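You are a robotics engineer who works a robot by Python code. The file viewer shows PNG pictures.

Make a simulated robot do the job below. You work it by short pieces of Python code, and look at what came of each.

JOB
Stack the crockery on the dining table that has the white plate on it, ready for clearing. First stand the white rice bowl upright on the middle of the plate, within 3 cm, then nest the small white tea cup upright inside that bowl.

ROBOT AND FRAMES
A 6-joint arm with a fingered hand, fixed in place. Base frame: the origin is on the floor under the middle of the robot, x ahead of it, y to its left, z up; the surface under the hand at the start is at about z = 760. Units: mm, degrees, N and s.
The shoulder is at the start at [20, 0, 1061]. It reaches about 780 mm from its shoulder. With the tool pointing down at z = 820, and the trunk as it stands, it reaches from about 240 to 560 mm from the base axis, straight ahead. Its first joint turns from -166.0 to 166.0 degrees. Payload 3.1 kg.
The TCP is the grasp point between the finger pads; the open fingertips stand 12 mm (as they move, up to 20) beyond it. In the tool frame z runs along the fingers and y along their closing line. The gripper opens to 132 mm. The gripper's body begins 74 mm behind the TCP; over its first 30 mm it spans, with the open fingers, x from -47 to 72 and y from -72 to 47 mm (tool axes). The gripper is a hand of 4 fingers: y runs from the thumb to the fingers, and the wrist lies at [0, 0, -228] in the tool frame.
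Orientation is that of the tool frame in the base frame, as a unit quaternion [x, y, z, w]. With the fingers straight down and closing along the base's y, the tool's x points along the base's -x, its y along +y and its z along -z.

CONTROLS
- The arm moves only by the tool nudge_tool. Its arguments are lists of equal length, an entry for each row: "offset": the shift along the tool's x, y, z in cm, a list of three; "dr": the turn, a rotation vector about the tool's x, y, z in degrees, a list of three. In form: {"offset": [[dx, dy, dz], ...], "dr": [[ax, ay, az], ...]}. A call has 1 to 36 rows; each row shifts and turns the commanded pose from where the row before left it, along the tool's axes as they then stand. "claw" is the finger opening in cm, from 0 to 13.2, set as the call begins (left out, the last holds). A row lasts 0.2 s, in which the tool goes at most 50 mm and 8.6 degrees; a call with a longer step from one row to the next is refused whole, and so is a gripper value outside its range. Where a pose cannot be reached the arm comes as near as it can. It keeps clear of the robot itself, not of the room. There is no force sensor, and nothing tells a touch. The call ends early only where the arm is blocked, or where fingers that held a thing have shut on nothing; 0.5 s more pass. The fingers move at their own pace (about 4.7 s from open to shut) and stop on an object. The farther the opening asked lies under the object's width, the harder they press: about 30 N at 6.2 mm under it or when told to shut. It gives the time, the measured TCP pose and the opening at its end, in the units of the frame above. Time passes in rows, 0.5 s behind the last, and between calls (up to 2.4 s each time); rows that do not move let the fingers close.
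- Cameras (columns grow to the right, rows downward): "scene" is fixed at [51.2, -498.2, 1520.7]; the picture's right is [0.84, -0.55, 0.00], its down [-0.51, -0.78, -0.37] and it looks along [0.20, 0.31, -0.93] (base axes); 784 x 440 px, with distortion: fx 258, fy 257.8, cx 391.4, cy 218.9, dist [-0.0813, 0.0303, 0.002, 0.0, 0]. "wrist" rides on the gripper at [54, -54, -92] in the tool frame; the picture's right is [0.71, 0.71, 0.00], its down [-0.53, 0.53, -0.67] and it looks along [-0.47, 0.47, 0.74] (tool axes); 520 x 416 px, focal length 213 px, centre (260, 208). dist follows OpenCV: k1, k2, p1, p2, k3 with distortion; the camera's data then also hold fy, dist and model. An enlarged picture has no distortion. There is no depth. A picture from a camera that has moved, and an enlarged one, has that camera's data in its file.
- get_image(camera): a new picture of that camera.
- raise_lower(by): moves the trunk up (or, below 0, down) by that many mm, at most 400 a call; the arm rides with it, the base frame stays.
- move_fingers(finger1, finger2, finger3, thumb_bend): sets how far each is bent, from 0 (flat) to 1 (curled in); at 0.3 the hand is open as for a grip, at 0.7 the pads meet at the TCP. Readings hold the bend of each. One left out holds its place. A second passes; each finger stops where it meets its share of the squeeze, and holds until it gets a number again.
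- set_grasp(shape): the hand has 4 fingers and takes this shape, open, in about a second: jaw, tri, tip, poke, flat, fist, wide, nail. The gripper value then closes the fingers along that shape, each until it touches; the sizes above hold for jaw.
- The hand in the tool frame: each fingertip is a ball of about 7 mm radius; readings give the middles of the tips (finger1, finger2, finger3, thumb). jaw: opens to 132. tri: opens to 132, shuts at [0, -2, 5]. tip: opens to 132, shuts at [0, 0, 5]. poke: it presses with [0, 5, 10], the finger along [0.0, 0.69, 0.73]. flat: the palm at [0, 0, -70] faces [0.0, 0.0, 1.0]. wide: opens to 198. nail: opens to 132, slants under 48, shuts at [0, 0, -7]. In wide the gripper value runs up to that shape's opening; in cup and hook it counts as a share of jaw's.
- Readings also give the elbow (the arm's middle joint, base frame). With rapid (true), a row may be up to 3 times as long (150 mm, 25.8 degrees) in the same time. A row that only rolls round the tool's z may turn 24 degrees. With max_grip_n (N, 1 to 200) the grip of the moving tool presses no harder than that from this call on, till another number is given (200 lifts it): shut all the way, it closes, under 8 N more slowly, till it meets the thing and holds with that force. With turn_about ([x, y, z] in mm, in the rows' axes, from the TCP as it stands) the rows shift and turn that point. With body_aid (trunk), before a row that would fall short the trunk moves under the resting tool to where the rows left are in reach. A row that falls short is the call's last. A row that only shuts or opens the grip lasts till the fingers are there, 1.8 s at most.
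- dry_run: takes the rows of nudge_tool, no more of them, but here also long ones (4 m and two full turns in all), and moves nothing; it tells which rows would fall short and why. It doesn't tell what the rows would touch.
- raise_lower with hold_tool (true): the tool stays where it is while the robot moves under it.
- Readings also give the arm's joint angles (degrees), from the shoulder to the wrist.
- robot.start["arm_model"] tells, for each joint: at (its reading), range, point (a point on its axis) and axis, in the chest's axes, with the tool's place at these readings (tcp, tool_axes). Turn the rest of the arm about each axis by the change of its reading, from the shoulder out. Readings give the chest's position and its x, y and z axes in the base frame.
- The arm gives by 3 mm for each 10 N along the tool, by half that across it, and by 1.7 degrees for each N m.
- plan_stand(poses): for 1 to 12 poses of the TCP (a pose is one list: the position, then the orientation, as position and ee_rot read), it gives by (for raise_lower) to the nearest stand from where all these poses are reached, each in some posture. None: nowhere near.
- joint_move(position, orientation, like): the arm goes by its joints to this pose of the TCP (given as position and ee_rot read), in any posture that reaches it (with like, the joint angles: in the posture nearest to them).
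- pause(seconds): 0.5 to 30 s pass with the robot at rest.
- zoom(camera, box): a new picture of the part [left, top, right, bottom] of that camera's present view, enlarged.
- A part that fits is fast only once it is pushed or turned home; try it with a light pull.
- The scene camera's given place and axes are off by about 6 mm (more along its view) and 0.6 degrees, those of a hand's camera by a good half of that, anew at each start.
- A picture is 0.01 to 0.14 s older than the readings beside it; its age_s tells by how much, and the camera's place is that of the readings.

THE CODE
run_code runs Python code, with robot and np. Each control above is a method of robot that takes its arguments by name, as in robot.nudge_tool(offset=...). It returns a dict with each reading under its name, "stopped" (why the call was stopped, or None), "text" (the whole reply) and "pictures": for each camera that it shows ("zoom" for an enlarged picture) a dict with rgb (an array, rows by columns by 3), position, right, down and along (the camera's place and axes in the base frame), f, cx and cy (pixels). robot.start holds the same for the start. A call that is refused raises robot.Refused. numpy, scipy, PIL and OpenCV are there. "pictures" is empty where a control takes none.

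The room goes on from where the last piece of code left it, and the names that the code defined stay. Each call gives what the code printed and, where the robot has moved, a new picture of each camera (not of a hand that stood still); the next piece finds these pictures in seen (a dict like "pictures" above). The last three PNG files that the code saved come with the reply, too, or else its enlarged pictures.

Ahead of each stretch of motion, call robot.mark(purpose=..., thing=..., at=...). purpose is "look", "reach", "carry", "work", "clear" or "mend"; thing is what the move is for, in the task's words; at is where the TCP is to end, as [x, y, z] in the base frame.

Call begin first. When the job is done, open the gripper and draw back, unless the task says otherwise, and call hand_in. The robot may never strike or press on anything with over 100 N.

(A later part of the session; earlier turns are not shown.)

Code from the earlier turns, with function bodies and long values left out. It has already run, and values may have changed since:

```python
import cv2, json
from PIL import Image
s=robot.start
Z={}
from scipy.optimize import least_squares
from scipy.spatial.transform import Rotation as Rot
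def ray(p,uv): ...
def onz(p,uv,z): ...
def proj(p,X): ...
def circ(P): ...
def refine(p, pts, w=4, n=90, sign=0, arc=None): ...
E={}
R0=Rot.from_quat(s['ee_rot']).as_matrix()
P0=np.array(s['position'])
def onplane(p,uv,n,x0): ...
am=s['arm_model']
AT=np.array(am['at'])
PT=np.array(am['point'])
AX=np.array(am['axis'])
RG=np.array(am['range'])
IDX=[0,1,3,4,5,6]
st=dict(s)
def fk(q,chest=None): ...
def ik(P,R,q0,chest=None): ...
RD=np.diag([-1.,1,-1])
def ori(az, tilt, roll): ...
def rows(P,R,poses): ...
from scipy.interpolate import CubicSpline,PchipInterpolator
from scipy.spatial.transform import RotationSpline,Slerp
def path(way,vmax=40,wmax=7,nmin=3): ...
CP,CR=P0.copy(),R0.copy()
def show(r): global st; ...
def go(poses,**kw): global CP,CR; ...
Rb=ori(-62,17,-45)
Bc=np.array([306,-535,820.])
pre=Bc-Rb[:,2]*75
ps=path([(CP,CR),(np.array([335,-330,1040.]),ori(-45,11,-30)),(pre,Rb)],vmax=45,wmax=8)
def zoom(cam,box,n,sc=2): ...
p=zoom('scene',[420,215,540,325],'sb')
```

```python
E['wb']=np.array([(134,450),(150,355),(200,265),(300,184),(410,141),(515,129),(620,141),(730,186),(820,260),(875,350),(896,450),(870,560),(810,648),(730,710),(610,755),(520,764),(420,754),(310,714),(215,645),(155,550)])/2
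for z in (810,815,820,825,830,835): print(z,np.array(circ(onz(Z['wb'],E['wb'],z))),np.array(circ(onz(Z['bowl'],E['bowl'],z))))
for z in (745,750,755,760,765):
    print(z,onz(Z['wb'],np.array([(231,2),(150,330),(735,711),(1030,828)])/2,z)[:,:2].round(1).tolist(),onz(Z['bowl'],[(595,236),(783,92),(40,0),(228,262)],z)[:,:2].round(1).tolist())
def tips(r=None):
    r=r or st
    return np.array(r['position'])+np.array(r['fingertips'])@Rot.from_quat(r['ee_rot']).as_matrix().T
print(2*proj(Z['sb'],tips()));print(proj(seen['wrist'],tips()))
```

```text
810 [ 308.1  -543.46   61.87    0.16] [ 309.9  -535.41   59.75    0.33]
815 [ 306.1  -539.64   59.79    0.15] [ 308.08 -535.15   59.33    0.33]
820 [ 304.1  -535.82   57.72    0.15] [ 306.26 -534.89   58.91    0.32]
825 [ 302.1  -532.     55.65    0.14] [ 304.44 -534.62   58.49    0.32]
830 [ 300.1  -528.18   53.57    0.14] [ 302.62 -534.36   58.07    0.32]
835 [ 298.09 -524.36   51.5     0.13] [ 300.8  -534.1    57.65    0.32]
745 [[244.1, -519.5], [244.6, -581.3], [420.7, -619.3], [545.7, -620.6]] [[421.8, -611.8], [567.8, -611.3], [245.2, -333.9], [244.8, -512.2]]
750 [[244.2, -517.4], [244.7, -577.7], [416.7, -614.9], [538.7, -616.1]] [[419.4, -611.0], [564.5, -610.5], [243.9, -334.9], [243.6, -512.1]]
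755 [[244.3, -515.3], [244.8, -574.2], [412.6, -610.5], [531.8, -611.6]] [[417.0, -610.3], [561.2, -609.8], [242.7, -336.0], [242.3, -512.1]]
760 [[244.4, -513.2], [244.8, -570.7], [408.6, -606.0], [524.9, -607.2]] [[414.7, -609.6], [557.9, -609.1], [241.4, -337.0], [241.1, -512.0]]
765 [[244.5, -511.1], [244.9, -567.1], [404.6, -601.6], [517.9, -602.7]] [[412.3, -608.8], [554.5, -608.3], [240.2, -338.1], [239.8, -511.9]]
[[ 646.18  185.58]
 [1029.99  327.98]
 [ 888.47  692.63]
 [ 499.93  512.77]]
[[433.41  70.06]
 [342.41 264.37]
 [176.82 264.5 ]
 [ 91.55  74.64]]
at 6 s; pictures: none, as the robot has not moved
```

```python
Bc=np.array([305,-537,819.]);Rb=ori(-62,16,-45)
hd=np.array([np.cos(np.radians(-62)),np.sin(np.radians(-62)),0])
G=Bc+Rb[:,2]*12.5-hd*3
ps=path([(CP,CR),(G,Rb)],vmax=22)
t=robot.dry_run(**rows(CP,CR,ps))['text'];print(len(ps),t)
assert t.startswith('every')
robot.mark(purpose='reach',thing='white rice bowl',at=G.round().tolist())
r=go(ps)
zoom('wrist',[0,0,520,416],'w0')
if r['stopped'] is None and np.linalg.norm(np.array(r['position'])-G)<4:
    r=go([(CP,CR)],claw=0,max_grip_n=16)
```

```text
8 every row is in reach
fingertips at the last pose, as now bent (base frame): [[329.0, -457.0, 794.0], [384.0, -560.0, 827.0], [277.0, -618.0, 828.0], [223.0, -515.0, 794.0]]
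stopped None
clock 7.6
position [304.0, -537.9, 808.0]
ee_rot [0.796, 0.589, -0.023, 0.138]
gripper_width 159.1
shape wide
bend [0.18, 0.18, 0.18, 0.09]
fingertips [[86.4, 0.3, -3.3], [-0.3, 86.5, -2.8], [-86.0, -0.4, -3.1], [-0.6, -84.7, -3.0]]
joint angles [62.2, 79.4, 0.0, 28.2, -0.2, 56.3, -45.2]
chest position [0.9, -0.3, 1060.6]
err [-1.21 -0.51  1.02] [-0.2   0.2  -0.04]
stopped None
clock 10.7
position [303.9, -537.8, 807.5]
ee_rot [0.796, 0.589, -0.023, 0.138]
gripper_width 108.9
shape wide
bend [0.35, 0.39, 0.4, 0.37]
fingertips [[63.9, 0.4, 7.3], [0.5, 58.4, 5.8], [-55.9, -0.3, 4.8], [-0.2, -58.5, 6.2]]
joint angles [62.2, 79.3, 0.0, 28.6, -0.2, 56.0, -45.2]
chest position [0.9, -0.3, 1060.6]
err [-1.31 -0.41  0.52] [-0.2   0.2  -0.04]
at 11 s; pictures: scene, wrist, w0.png
```

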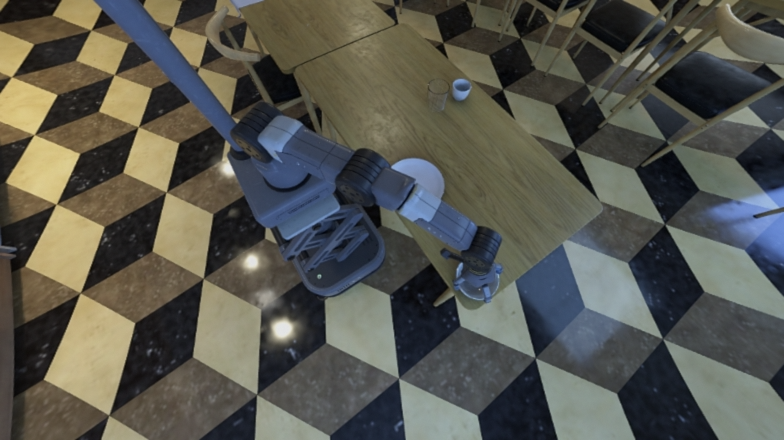

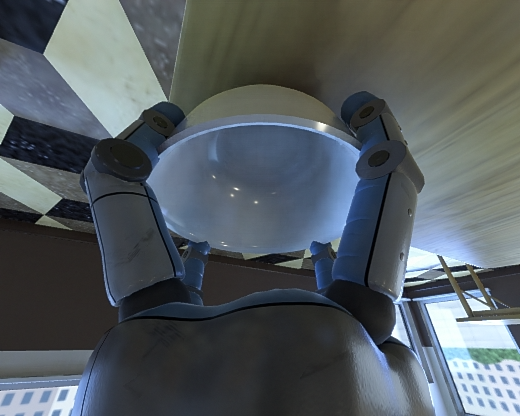

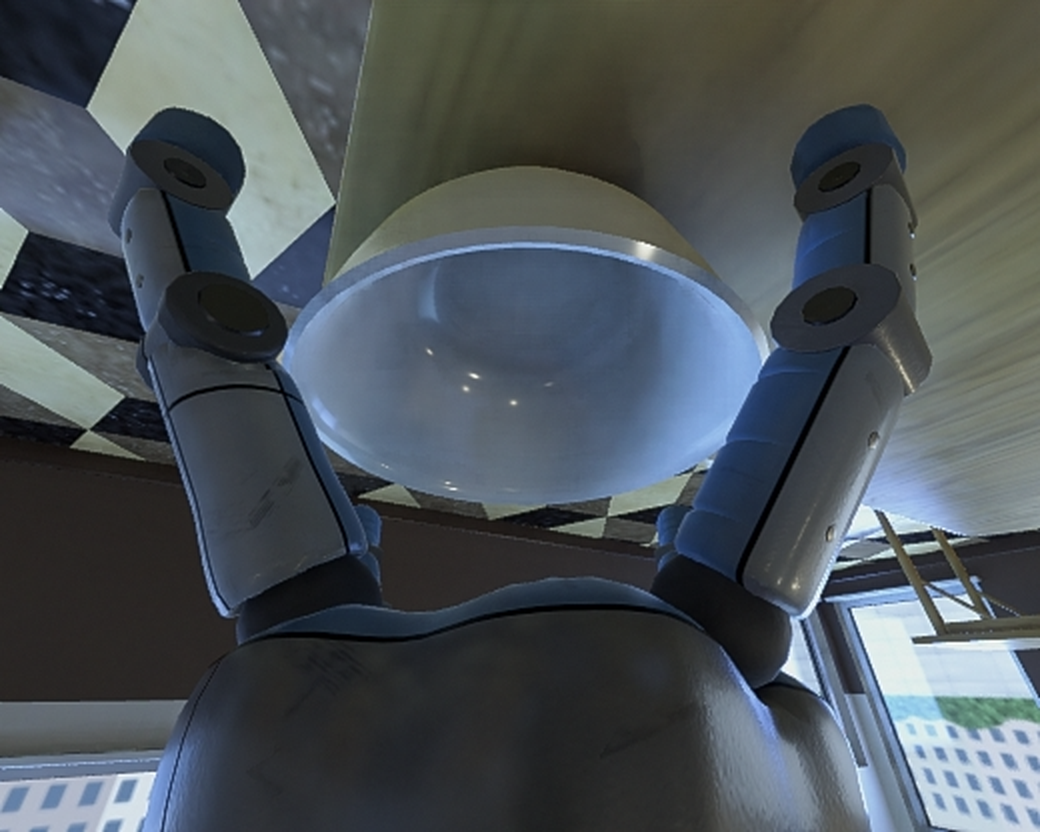

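```python
zoom('wrist',[110,60,410,300],'w1')
zoom('scene',[445,245,515,310],'s1')
print(tips())
E['w0']=np.array([(284,360),(310,300),(400,248),(520,226),(650,243),(735,293),(770,345),(690,472),(600,497),(520,503),(420,490),(335,452)])/2
for z in (812,815,818,821): print(z,np.array(circ(onz(Z['w0'],E['w0'],z))),np.array(circ(onz(Z['wb'],E['wb'],z))))
```

```text
[[ 324.7  -480.2   787.84]
 [ 359.91 -554.43  813.07]
 [ 287.16 -590.96  813.96]
 [ 249.4  -523.83  790.32]]
812 [ 309.44 -545.45   64.08    0.74] [ 307.3  -541.93   61.04    0.16]
815 [ 307.   -541.05   61.05    0.71] [ 306.1  -539.64   59.79    0.15]
818 [ 304.56 -536.64   58.03    0.67] [ 304.9  -537.34   58.55    0.15]
821 [ 302.12 -532.23   55.      0.64] [ 303.7  -535.05   57.3     0.15]
at 11 s; pictures: w1.png, s1.png
```

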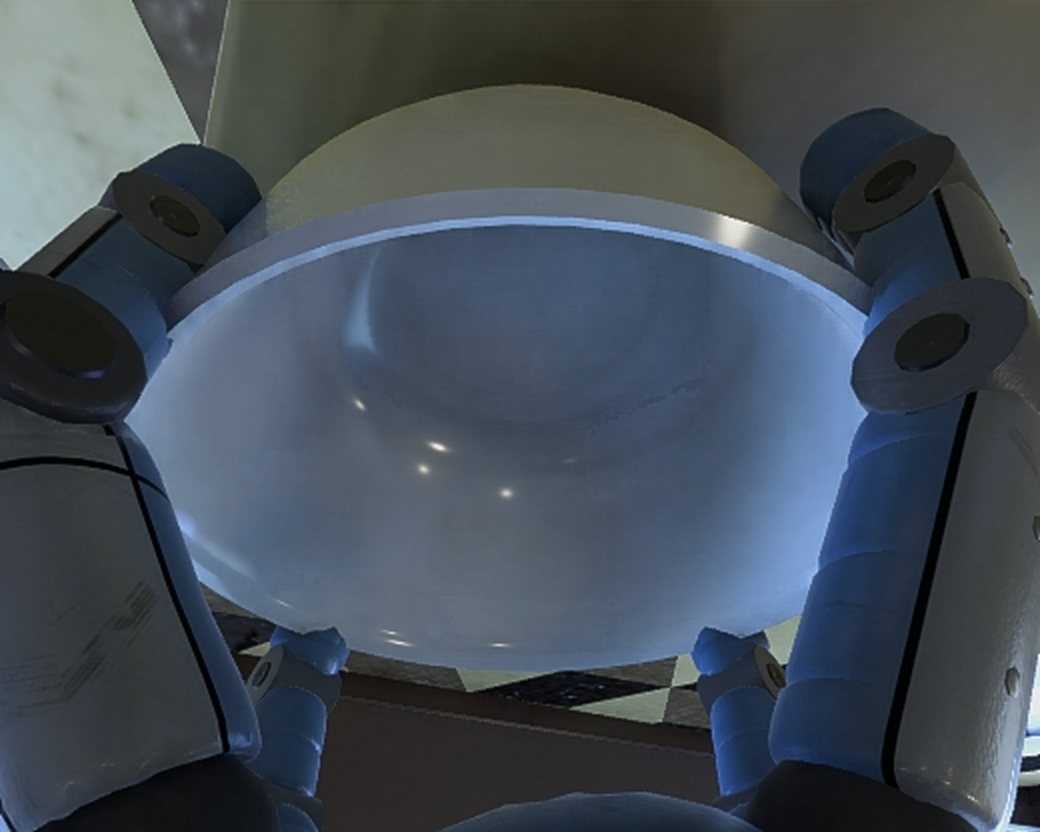

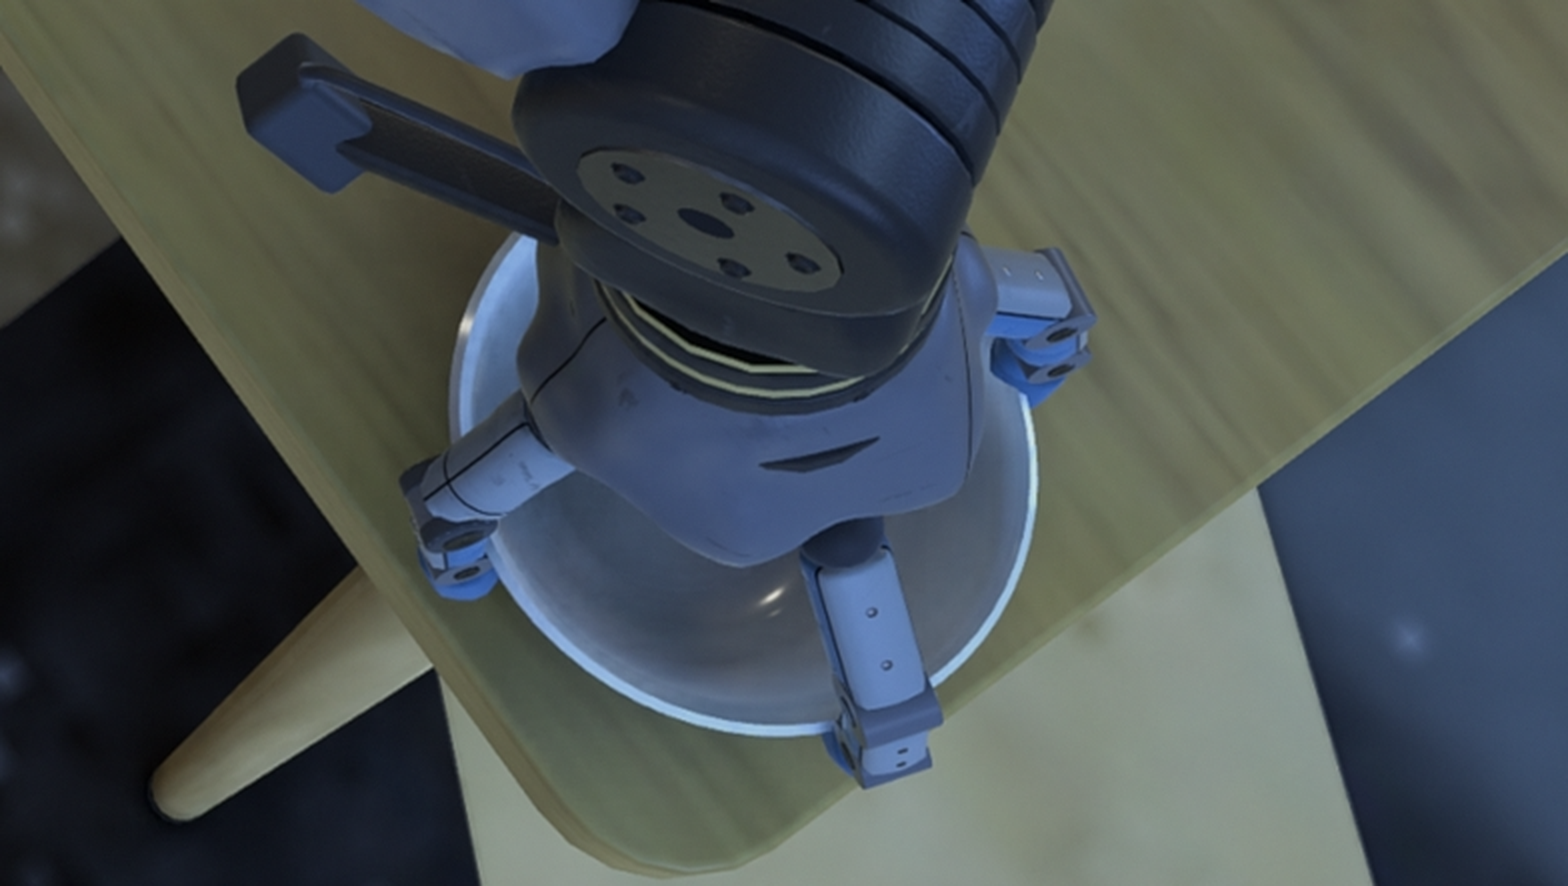

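```python
def fit3(p,uv,r,c0):
    d=ray(p,uv)
    def f(x):
        n=np.array([x[3],x[4],1.]);n/=np.linalg.norm(n)
        X=onplane(p,uv,n,x[:3]);v=X-x[:3];Y=x[:3]+v/np.linalg.norm(v,axis=1)[:,None]*r
        a=proj(p,Y);t=proj(p,Y+np.cross(n,v)*1e-3)-a;t/=np.linalg.norm(t,axis=1)[:,None]
        e=a-uv;return e[:,0]*t[:,1]-e[:,1]*t[:,0]
    o=least_squares(f,np.r_[c0,0,0],loss='soft_l1');return o.x[:3],np.degrees(o.x[3:]),np.std(o.fun)
E['w1']=np.array([(170,322),(250,273),(350,236),(440,220),(520,215),(620,221),(720,243),(800,276),(860,313),(800,612),(680,651),(600,665),(520,670),(440,665),(360,651),(270,622),(205,585)])/2
print(fit3(Z['w1'],E['w1'],58.2,Bc))
E['w0t']=np.array([(288,352),(320,305),(400,262),(520,241),(650,259),(730,302),(765,350),(690,472),(600,497),(520,503),(420,490),(335,452)])/2
print(fit3(Z['w0'],E['w0t'],58.2,Bc))
Pc=np.array([344,-184.5,775])
robot.mark(purpose='carry',thing='white rice bowl',at=[344,-185,814])
ps=path([(CP,CR),(G+[-1,2,18],Rb),(G+[-1,14,45],Rb)],vmax=14)
t=robot.dry_run(**rows(CP,CR,ps))['text'];print(len(ps),t)
assert t.startswith('every')
r=go(ps)
zoom('wrist',[110,60,410,300],'w2');
```

```text
(array([ 304.64, -540.24,  817.3 ]), array([ 0.14, -0.08]), np.float64(0.42317567176928306))
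(array([ 305.21, -538.63,  818.12]), array([ 0.27, -1.05]), np.float64(0.38022435758947554))
7 every row is in reach
fingertips at the last pose, as now bent (base frame): [[323.0, -466.0, 834.0], [358.0, -541.0, 858.0], [286.0, -577.0, 859.0], [248.0, -510.0, 836.0]]
stopped None
clock 12.7
position [302.8, -523.2, 851.8]
ee_rot [0.796, 0.589, -0.023, 0.138]
gripper_width 107.5
shape wide
bend [0.34, 0.4, 0.41, 0.38]
fingertips [[64.8, 0.1, 6.4], [-0.5, 56.6, 4.8], [-54.9, -0.3, 5.5], [-0.7, -58.0, 6.4]]
joint angles [61.5, 67.0, 0.0, 43.7, -0.5, 53.2, -44.4]
chest position [1.0, -0.4, 1060.6]
err [-1.41  0.19 -0.18] [-0.2   0.2  -0.04]
at 13 s; pictures: scene, wrist, w2.png
```

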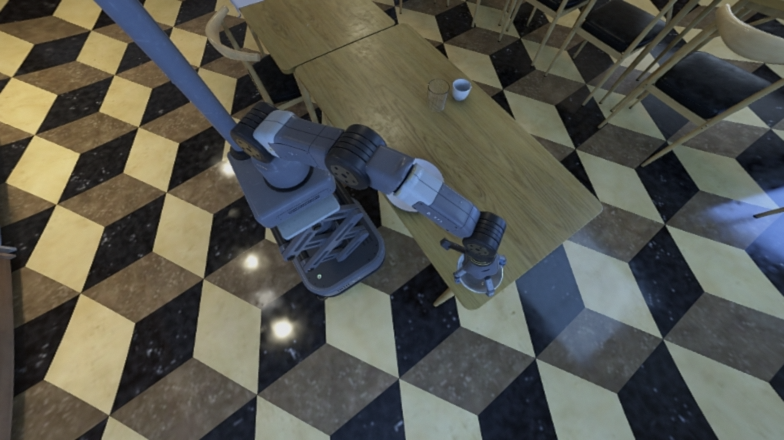

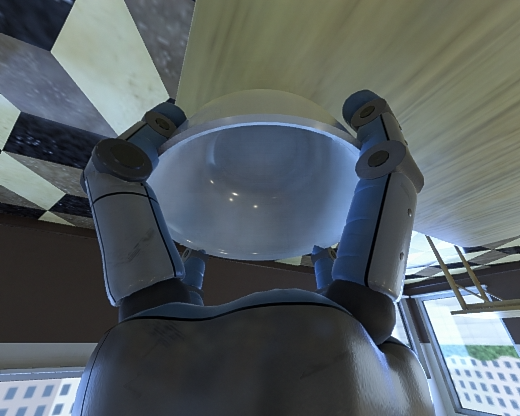

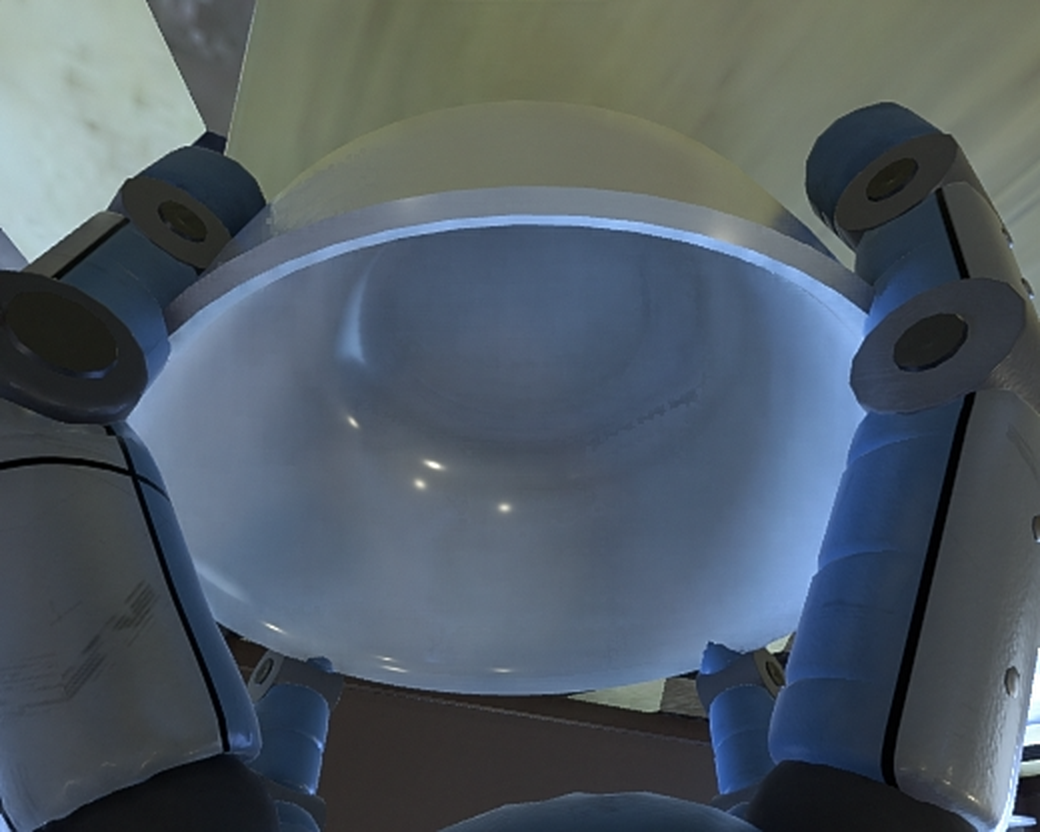

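```python
E['w2']=np.array([(172,328),(250,274),(350,236),(440,219),(520,214),(620,220),(720,242),(800,275),(860,311),(790,636),(680,675),(600,690),(520,695),(440,690),(360,676),(270,648),(222,625)])/2
c,a,e=fit3(Z['w2'],E['w2'],58.2,Bc+[0,14,45]);print(c,a,e)
def cur(): return np.array(st['position']),Rot.from_quat(st['ee_rot']).as_matrix()
Pm,Rm=cur()
n=np.r_[np.radians(a),1];n/=np.linalg.norm(n)
cb_t=Rm.T@(c-Pm);nb_t=Rm.T@n;print(cb_t,nb_t,np.degrees(np.arccos(-nb_t[2])))
R1=ori(-40,10,-45)
v=R1@nb_t;R1=Rot.from_rotvec(np.cross(v,[0,0,1])).as_matrix()@R1;print(R1@nb_t)
above=np.array([344,-184.5,818+32])-R1@cb_t
ps=path([(CP,CR),(above+[-14,-150,24],Slerp([0,1],Rot.from_matrix([CR,R1]))(.6).as_matrix()),(above+[-1,-25,14],R1),(above,R1)],vmax=32,wmax=4)
print(above,len(ps),robot.dry_run(**rows(CP,CR,ps))['text'])
```

```text
[ 305.59 -524.46  865.58] [-0.78  2.82] 0.32868523488863877
[ -3.07   5.63 -12.58] [-0.16  0.17 -0.97] 13.228961649723118
[ 0. -0.  1.]
[ 340.51 -183.82  836.33] 15 every row is in reach
fingertips at the last pose, as now bent (base frame): [[336.0, -122.0, 820.0], [396.0, -180.0, 841.0], [344.0, -240.0, 841.0], [283.0, -191.0, 822.0]]
at 13 s; pictures: scene, wrist
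```

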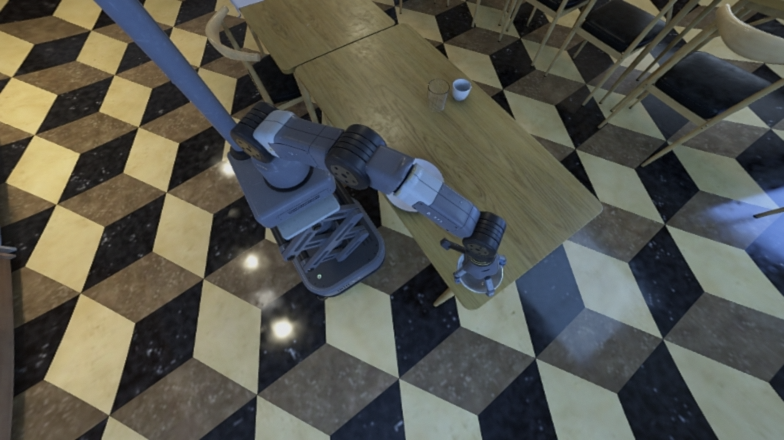

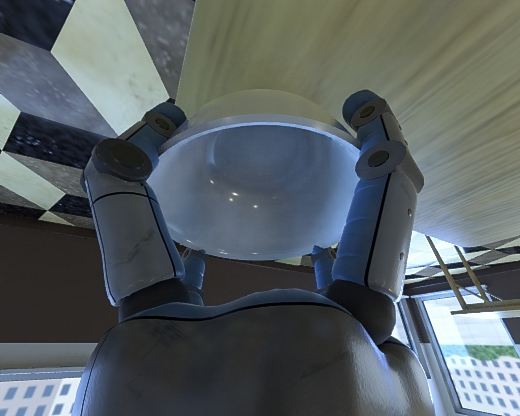

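```python
robot.mark(purpose='carry',thing='white rice bowl',at=[340,-184,811])
r=go(ps)
zoom('wrist',[110,60,410,300],'w3');zoom('wrist',[0,0,520,416],'w3f');zoom('scene',[365,125,475,225],'s3');
```

```text
stopped None
clock 17.0
position [339.2, -184.1, 837.6]
ee_rot [0.672, 0.732, 0.008, 0.113]
gripper_width 107.9
shape wide
bend [0.33, 0.39, 0.41, 0.38]
fingertips [[68.6, -0.4, 5.9], [-0.5, 56.6, 4.8], [-54.9, -0.3, 5.5], [-0.7, -58.0, 6.4]]
joint angles [28.8, 29.1, 0.0, 123.3, -8.4, 15.0, -25.7]
chest position [0.8, 0.0, 1060.6]
err [-1.31 -0.28  1.27] [ 0.14  0.17 -0.07]
at 17 s; pictures: scene, wrist, w3.png, w3f.png, s3.png
```

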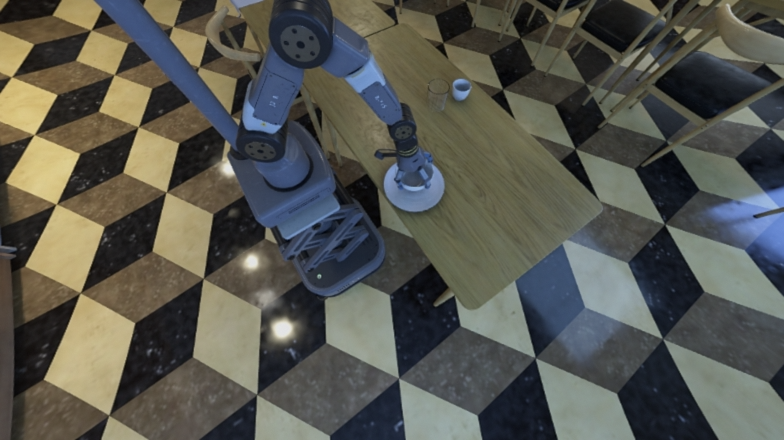

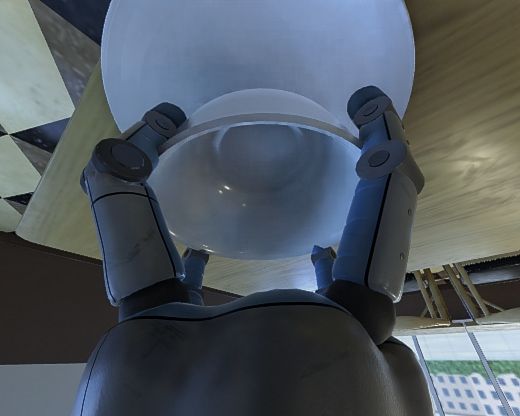

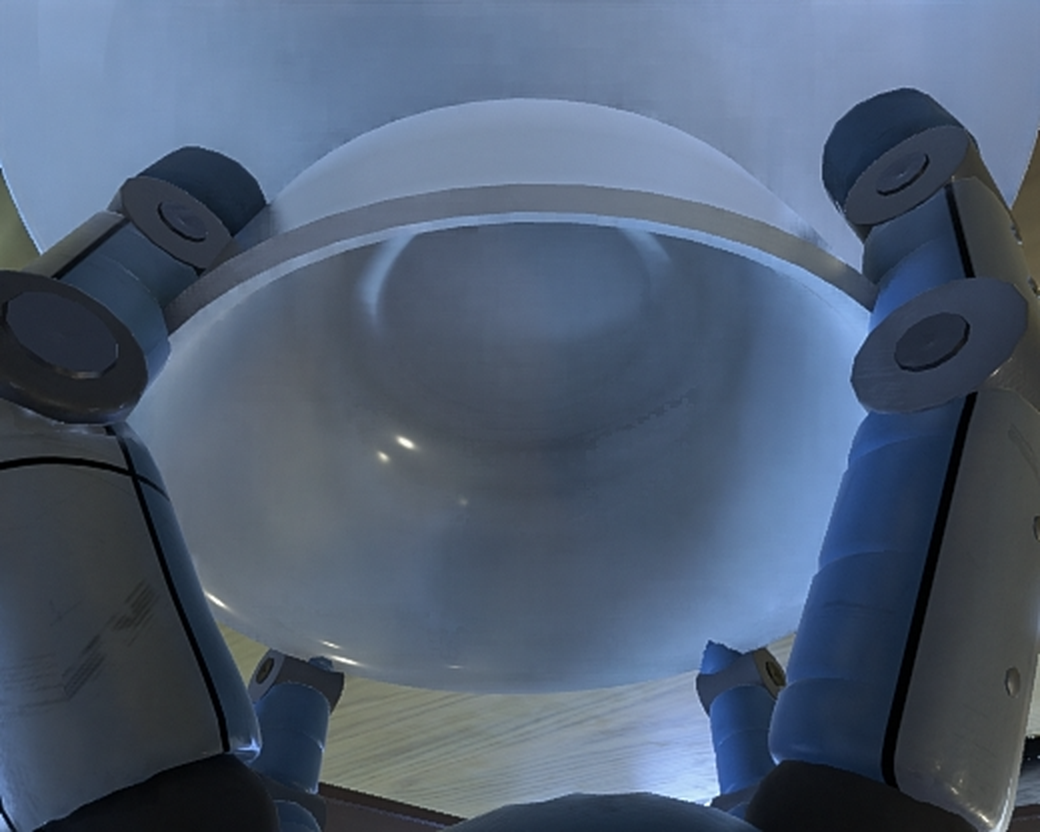

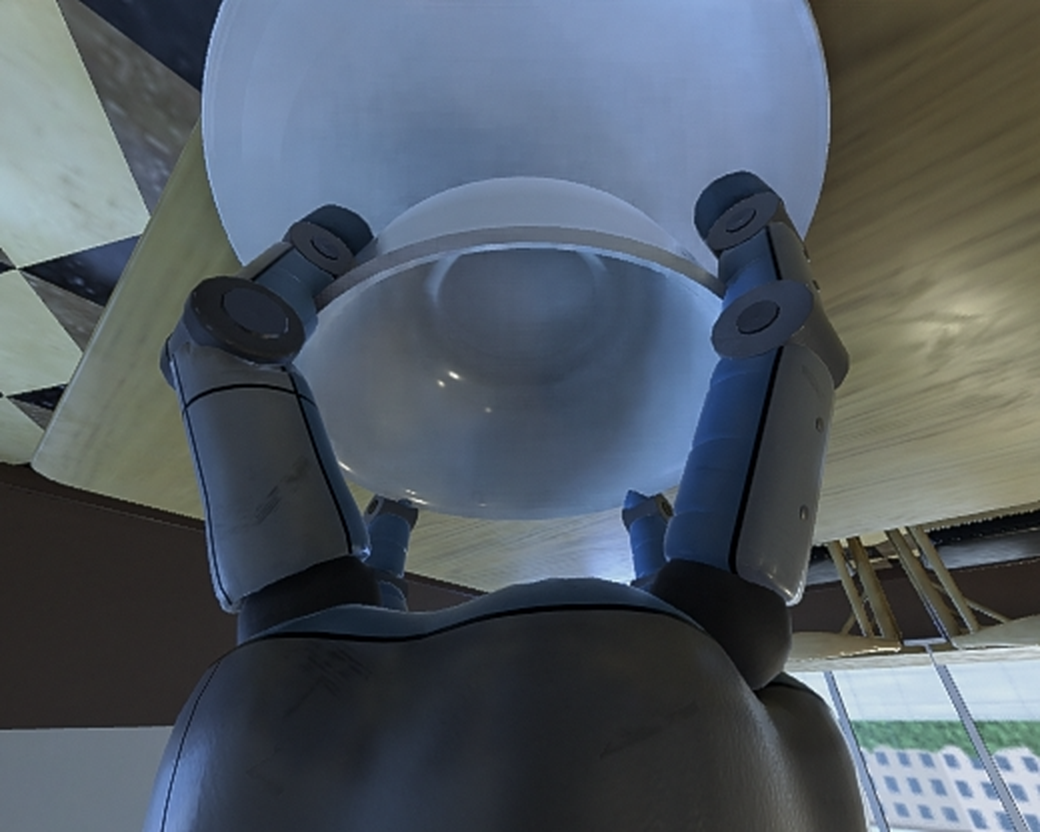

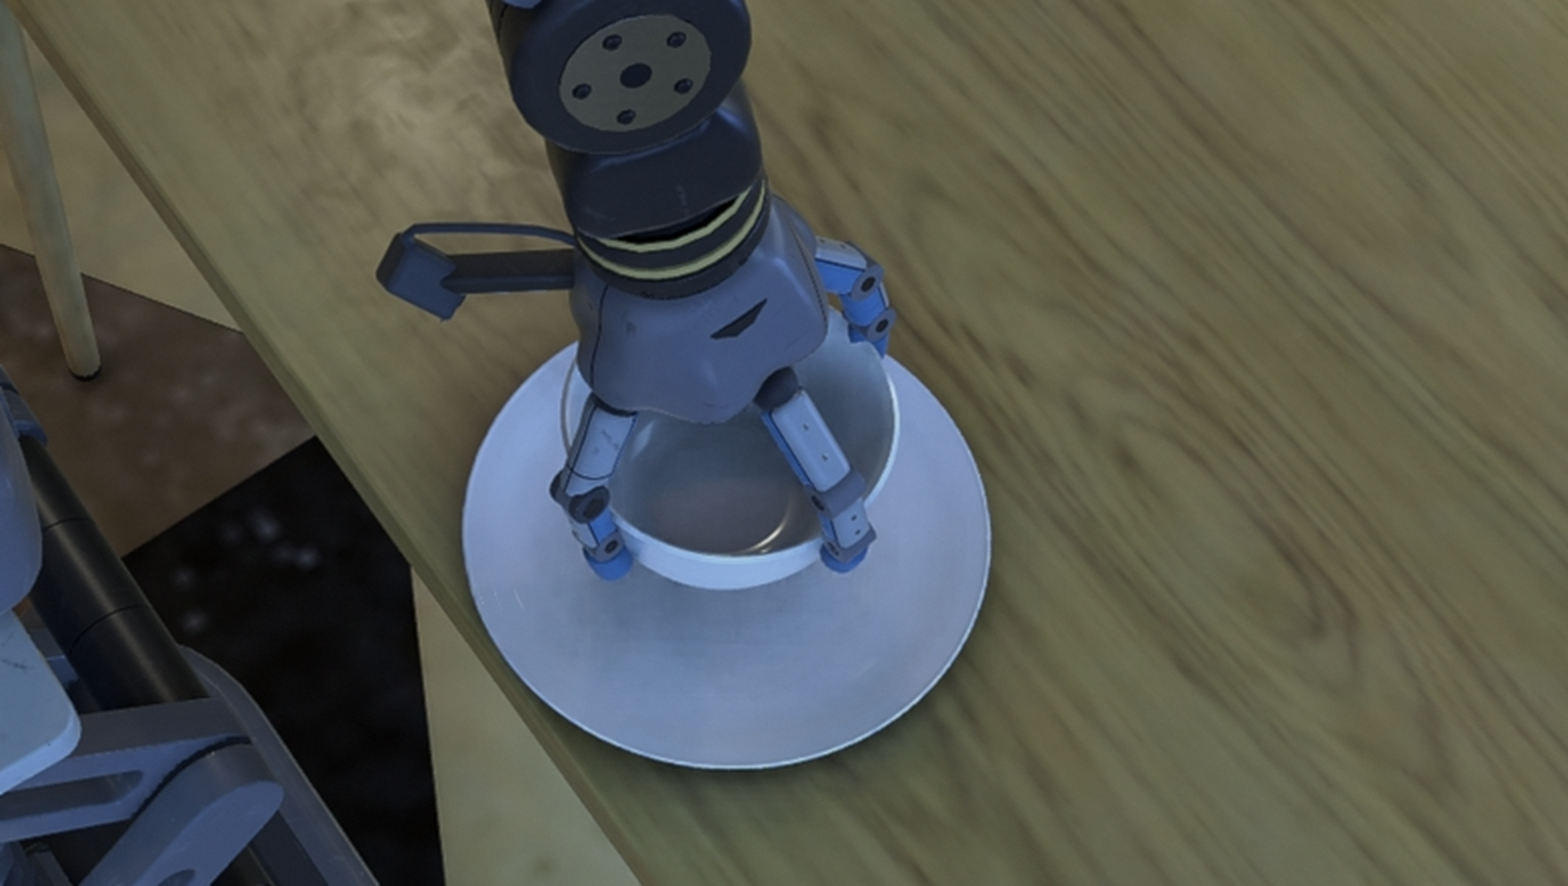

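```python
E['w3f']=np.array([(221,2),(207,55),(202,115),(209,180),(238,258),(812,240),(826,170),(830,110),(824,55),(809,2)])/2
for z in (770,775,780,785): print(z,np.array(circ(onz(Z['w3f'],E['w3f'],z))))
Pm,Rm=cur();print(Pm+Rm@cb_t)
ps=path([(CP,CR),(CP+[0.5,0,-28],CR)],vmax=6)
r=go(ps)
zoom('wrist',[110,60,410,300],'w4');
```

```text
770 [ 347.27 -191.16  105.43    0.68]
775 [ 344.39 -188.73  101.66    0.65]
780 [ 341.51 -186.31   97.88    0.63]
785 [ 338.63 -183.88   94.11    0.61]
[ 342.73 -184.81  851.25]
stopped None
clock 19.3
position [339.2, -184.9, 811.8]
ee_rot [0.672, 0.731, 0.009, 0.113]
gripper_width 108.4
shape wide
bend [0.33, 0.39, 0.41, 0.38]
fingertips [[68.6, -0.4, 5.9], [-0.5, 56.6, 4.8], [-54.1, -0.2, 6.4], [-0.7, -58.0, 6.4]]
joint angles [28.9, 34.0, 0.0, 123.1, -11.4, 10.2, -22.7]
chest position [0.6, 0.0, 1060.7]
err [-1.81 -1.08  3.47] [ 0.22  0.08 -0.14]
at 19 s; pictures: scene, wrist, w4.png
```

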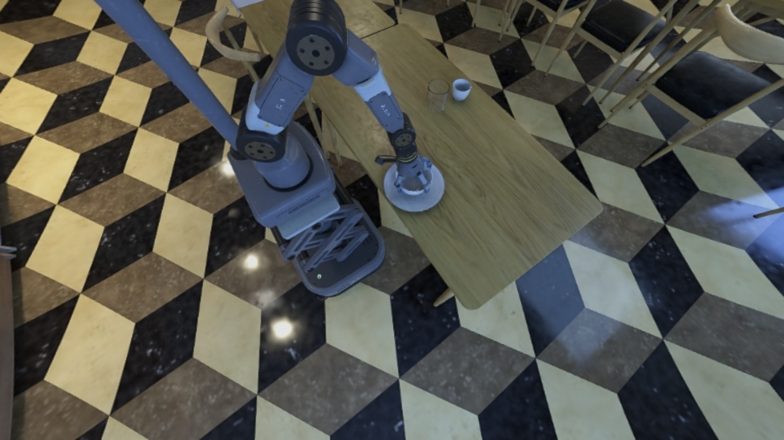

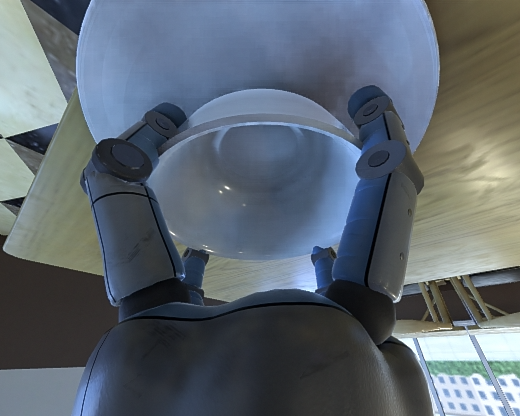

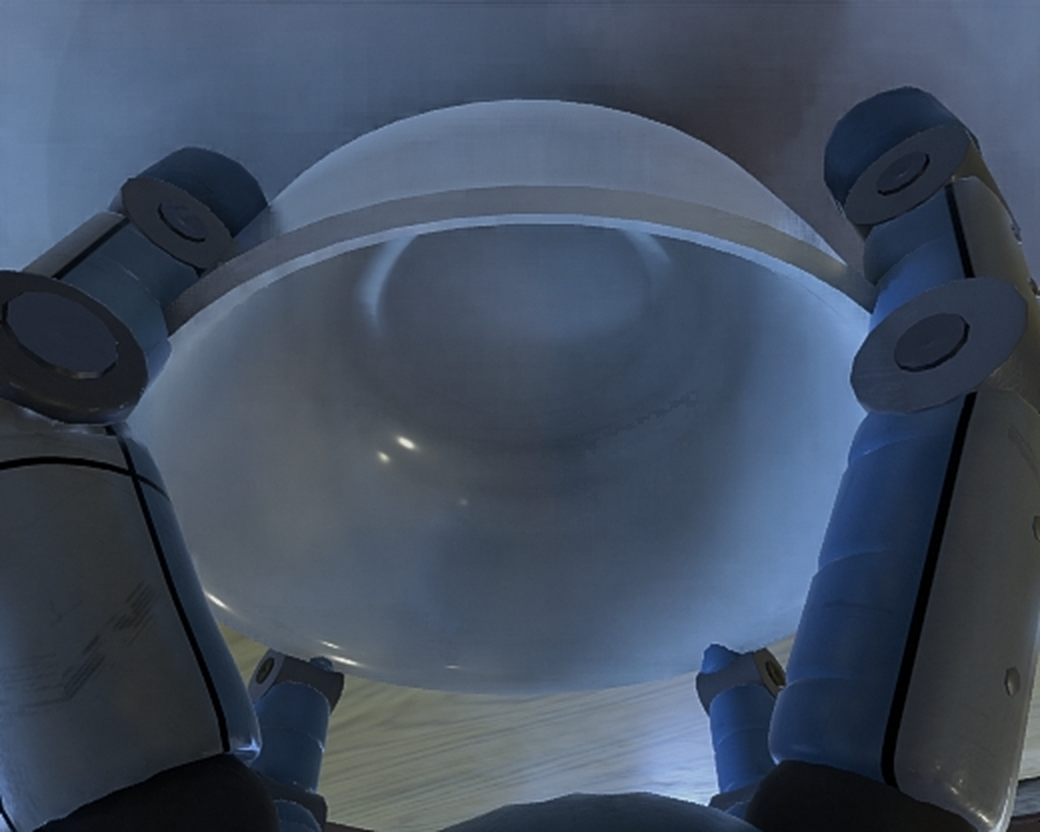

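```python
def ring(c,r,R=np.eye(3),n=72):
    t=np.linspace(0,2*np.pi,n);return np.array(c)+np.c_[r*np.cos(t),r*np.sin(t),0*t]@R.T
def overlay(n,curves,sc=2,out=None):
    p=Z[n];h,w=p['rgb'].shape[:2]
    im=np.array(Image.fromarray(p['rgb']).resize((w*sc,h*sc),Image.LANCZOS))
    cols=[(255,0,0),(0,255,0),(255,255,0),(255,0,255),(0,255,255)]
    for i,c in enumerate(curves):
        cv2.polylines(im,[np.round(proj(p,c)*sc*16).astype(np.int32)],False,cols[i%5],1,cv2.LINE_AA,4)
    Image.fromarray(im).save((out or n)+'_o.png')
Pm,Rm=cur()
zoom('scene',[370,130,450,200],'s4')
overlay('s4',[ring(Pm+Rm@[0,0,z],r,Rm) for z,r in((-70,44),(-90,47),(-114,38),(-140,32))]+[np.array([Pm+Rm@(np.r_[np.array(t[:2])/np.hypot(*t[:2])*36,-77]),Pm+Rm@t]) for t in st['fingertips']])
overlay('hand',[ring(P0+R0@[0,0,z],r,R0) for z,r in((-70,44),(-90,47),(-114,38),(-140,32))])
zoom('scene',[420,70,480,115],'cup3')
overlay('cup3',[ring([729.5,45.5,z],r) for z,r in((822.3,34.7),(800,33.5),(775,29),(756,19))]+[ring([624,62.5,z],r) for z,r in((852.5,39.5),(758,33.5))])
import os
for n in('s4','cup3'):os.remove(n+'.png')
```

```text
at 19 s; pictures: s4_o.png, hand_o.png, cup3_o.png
```

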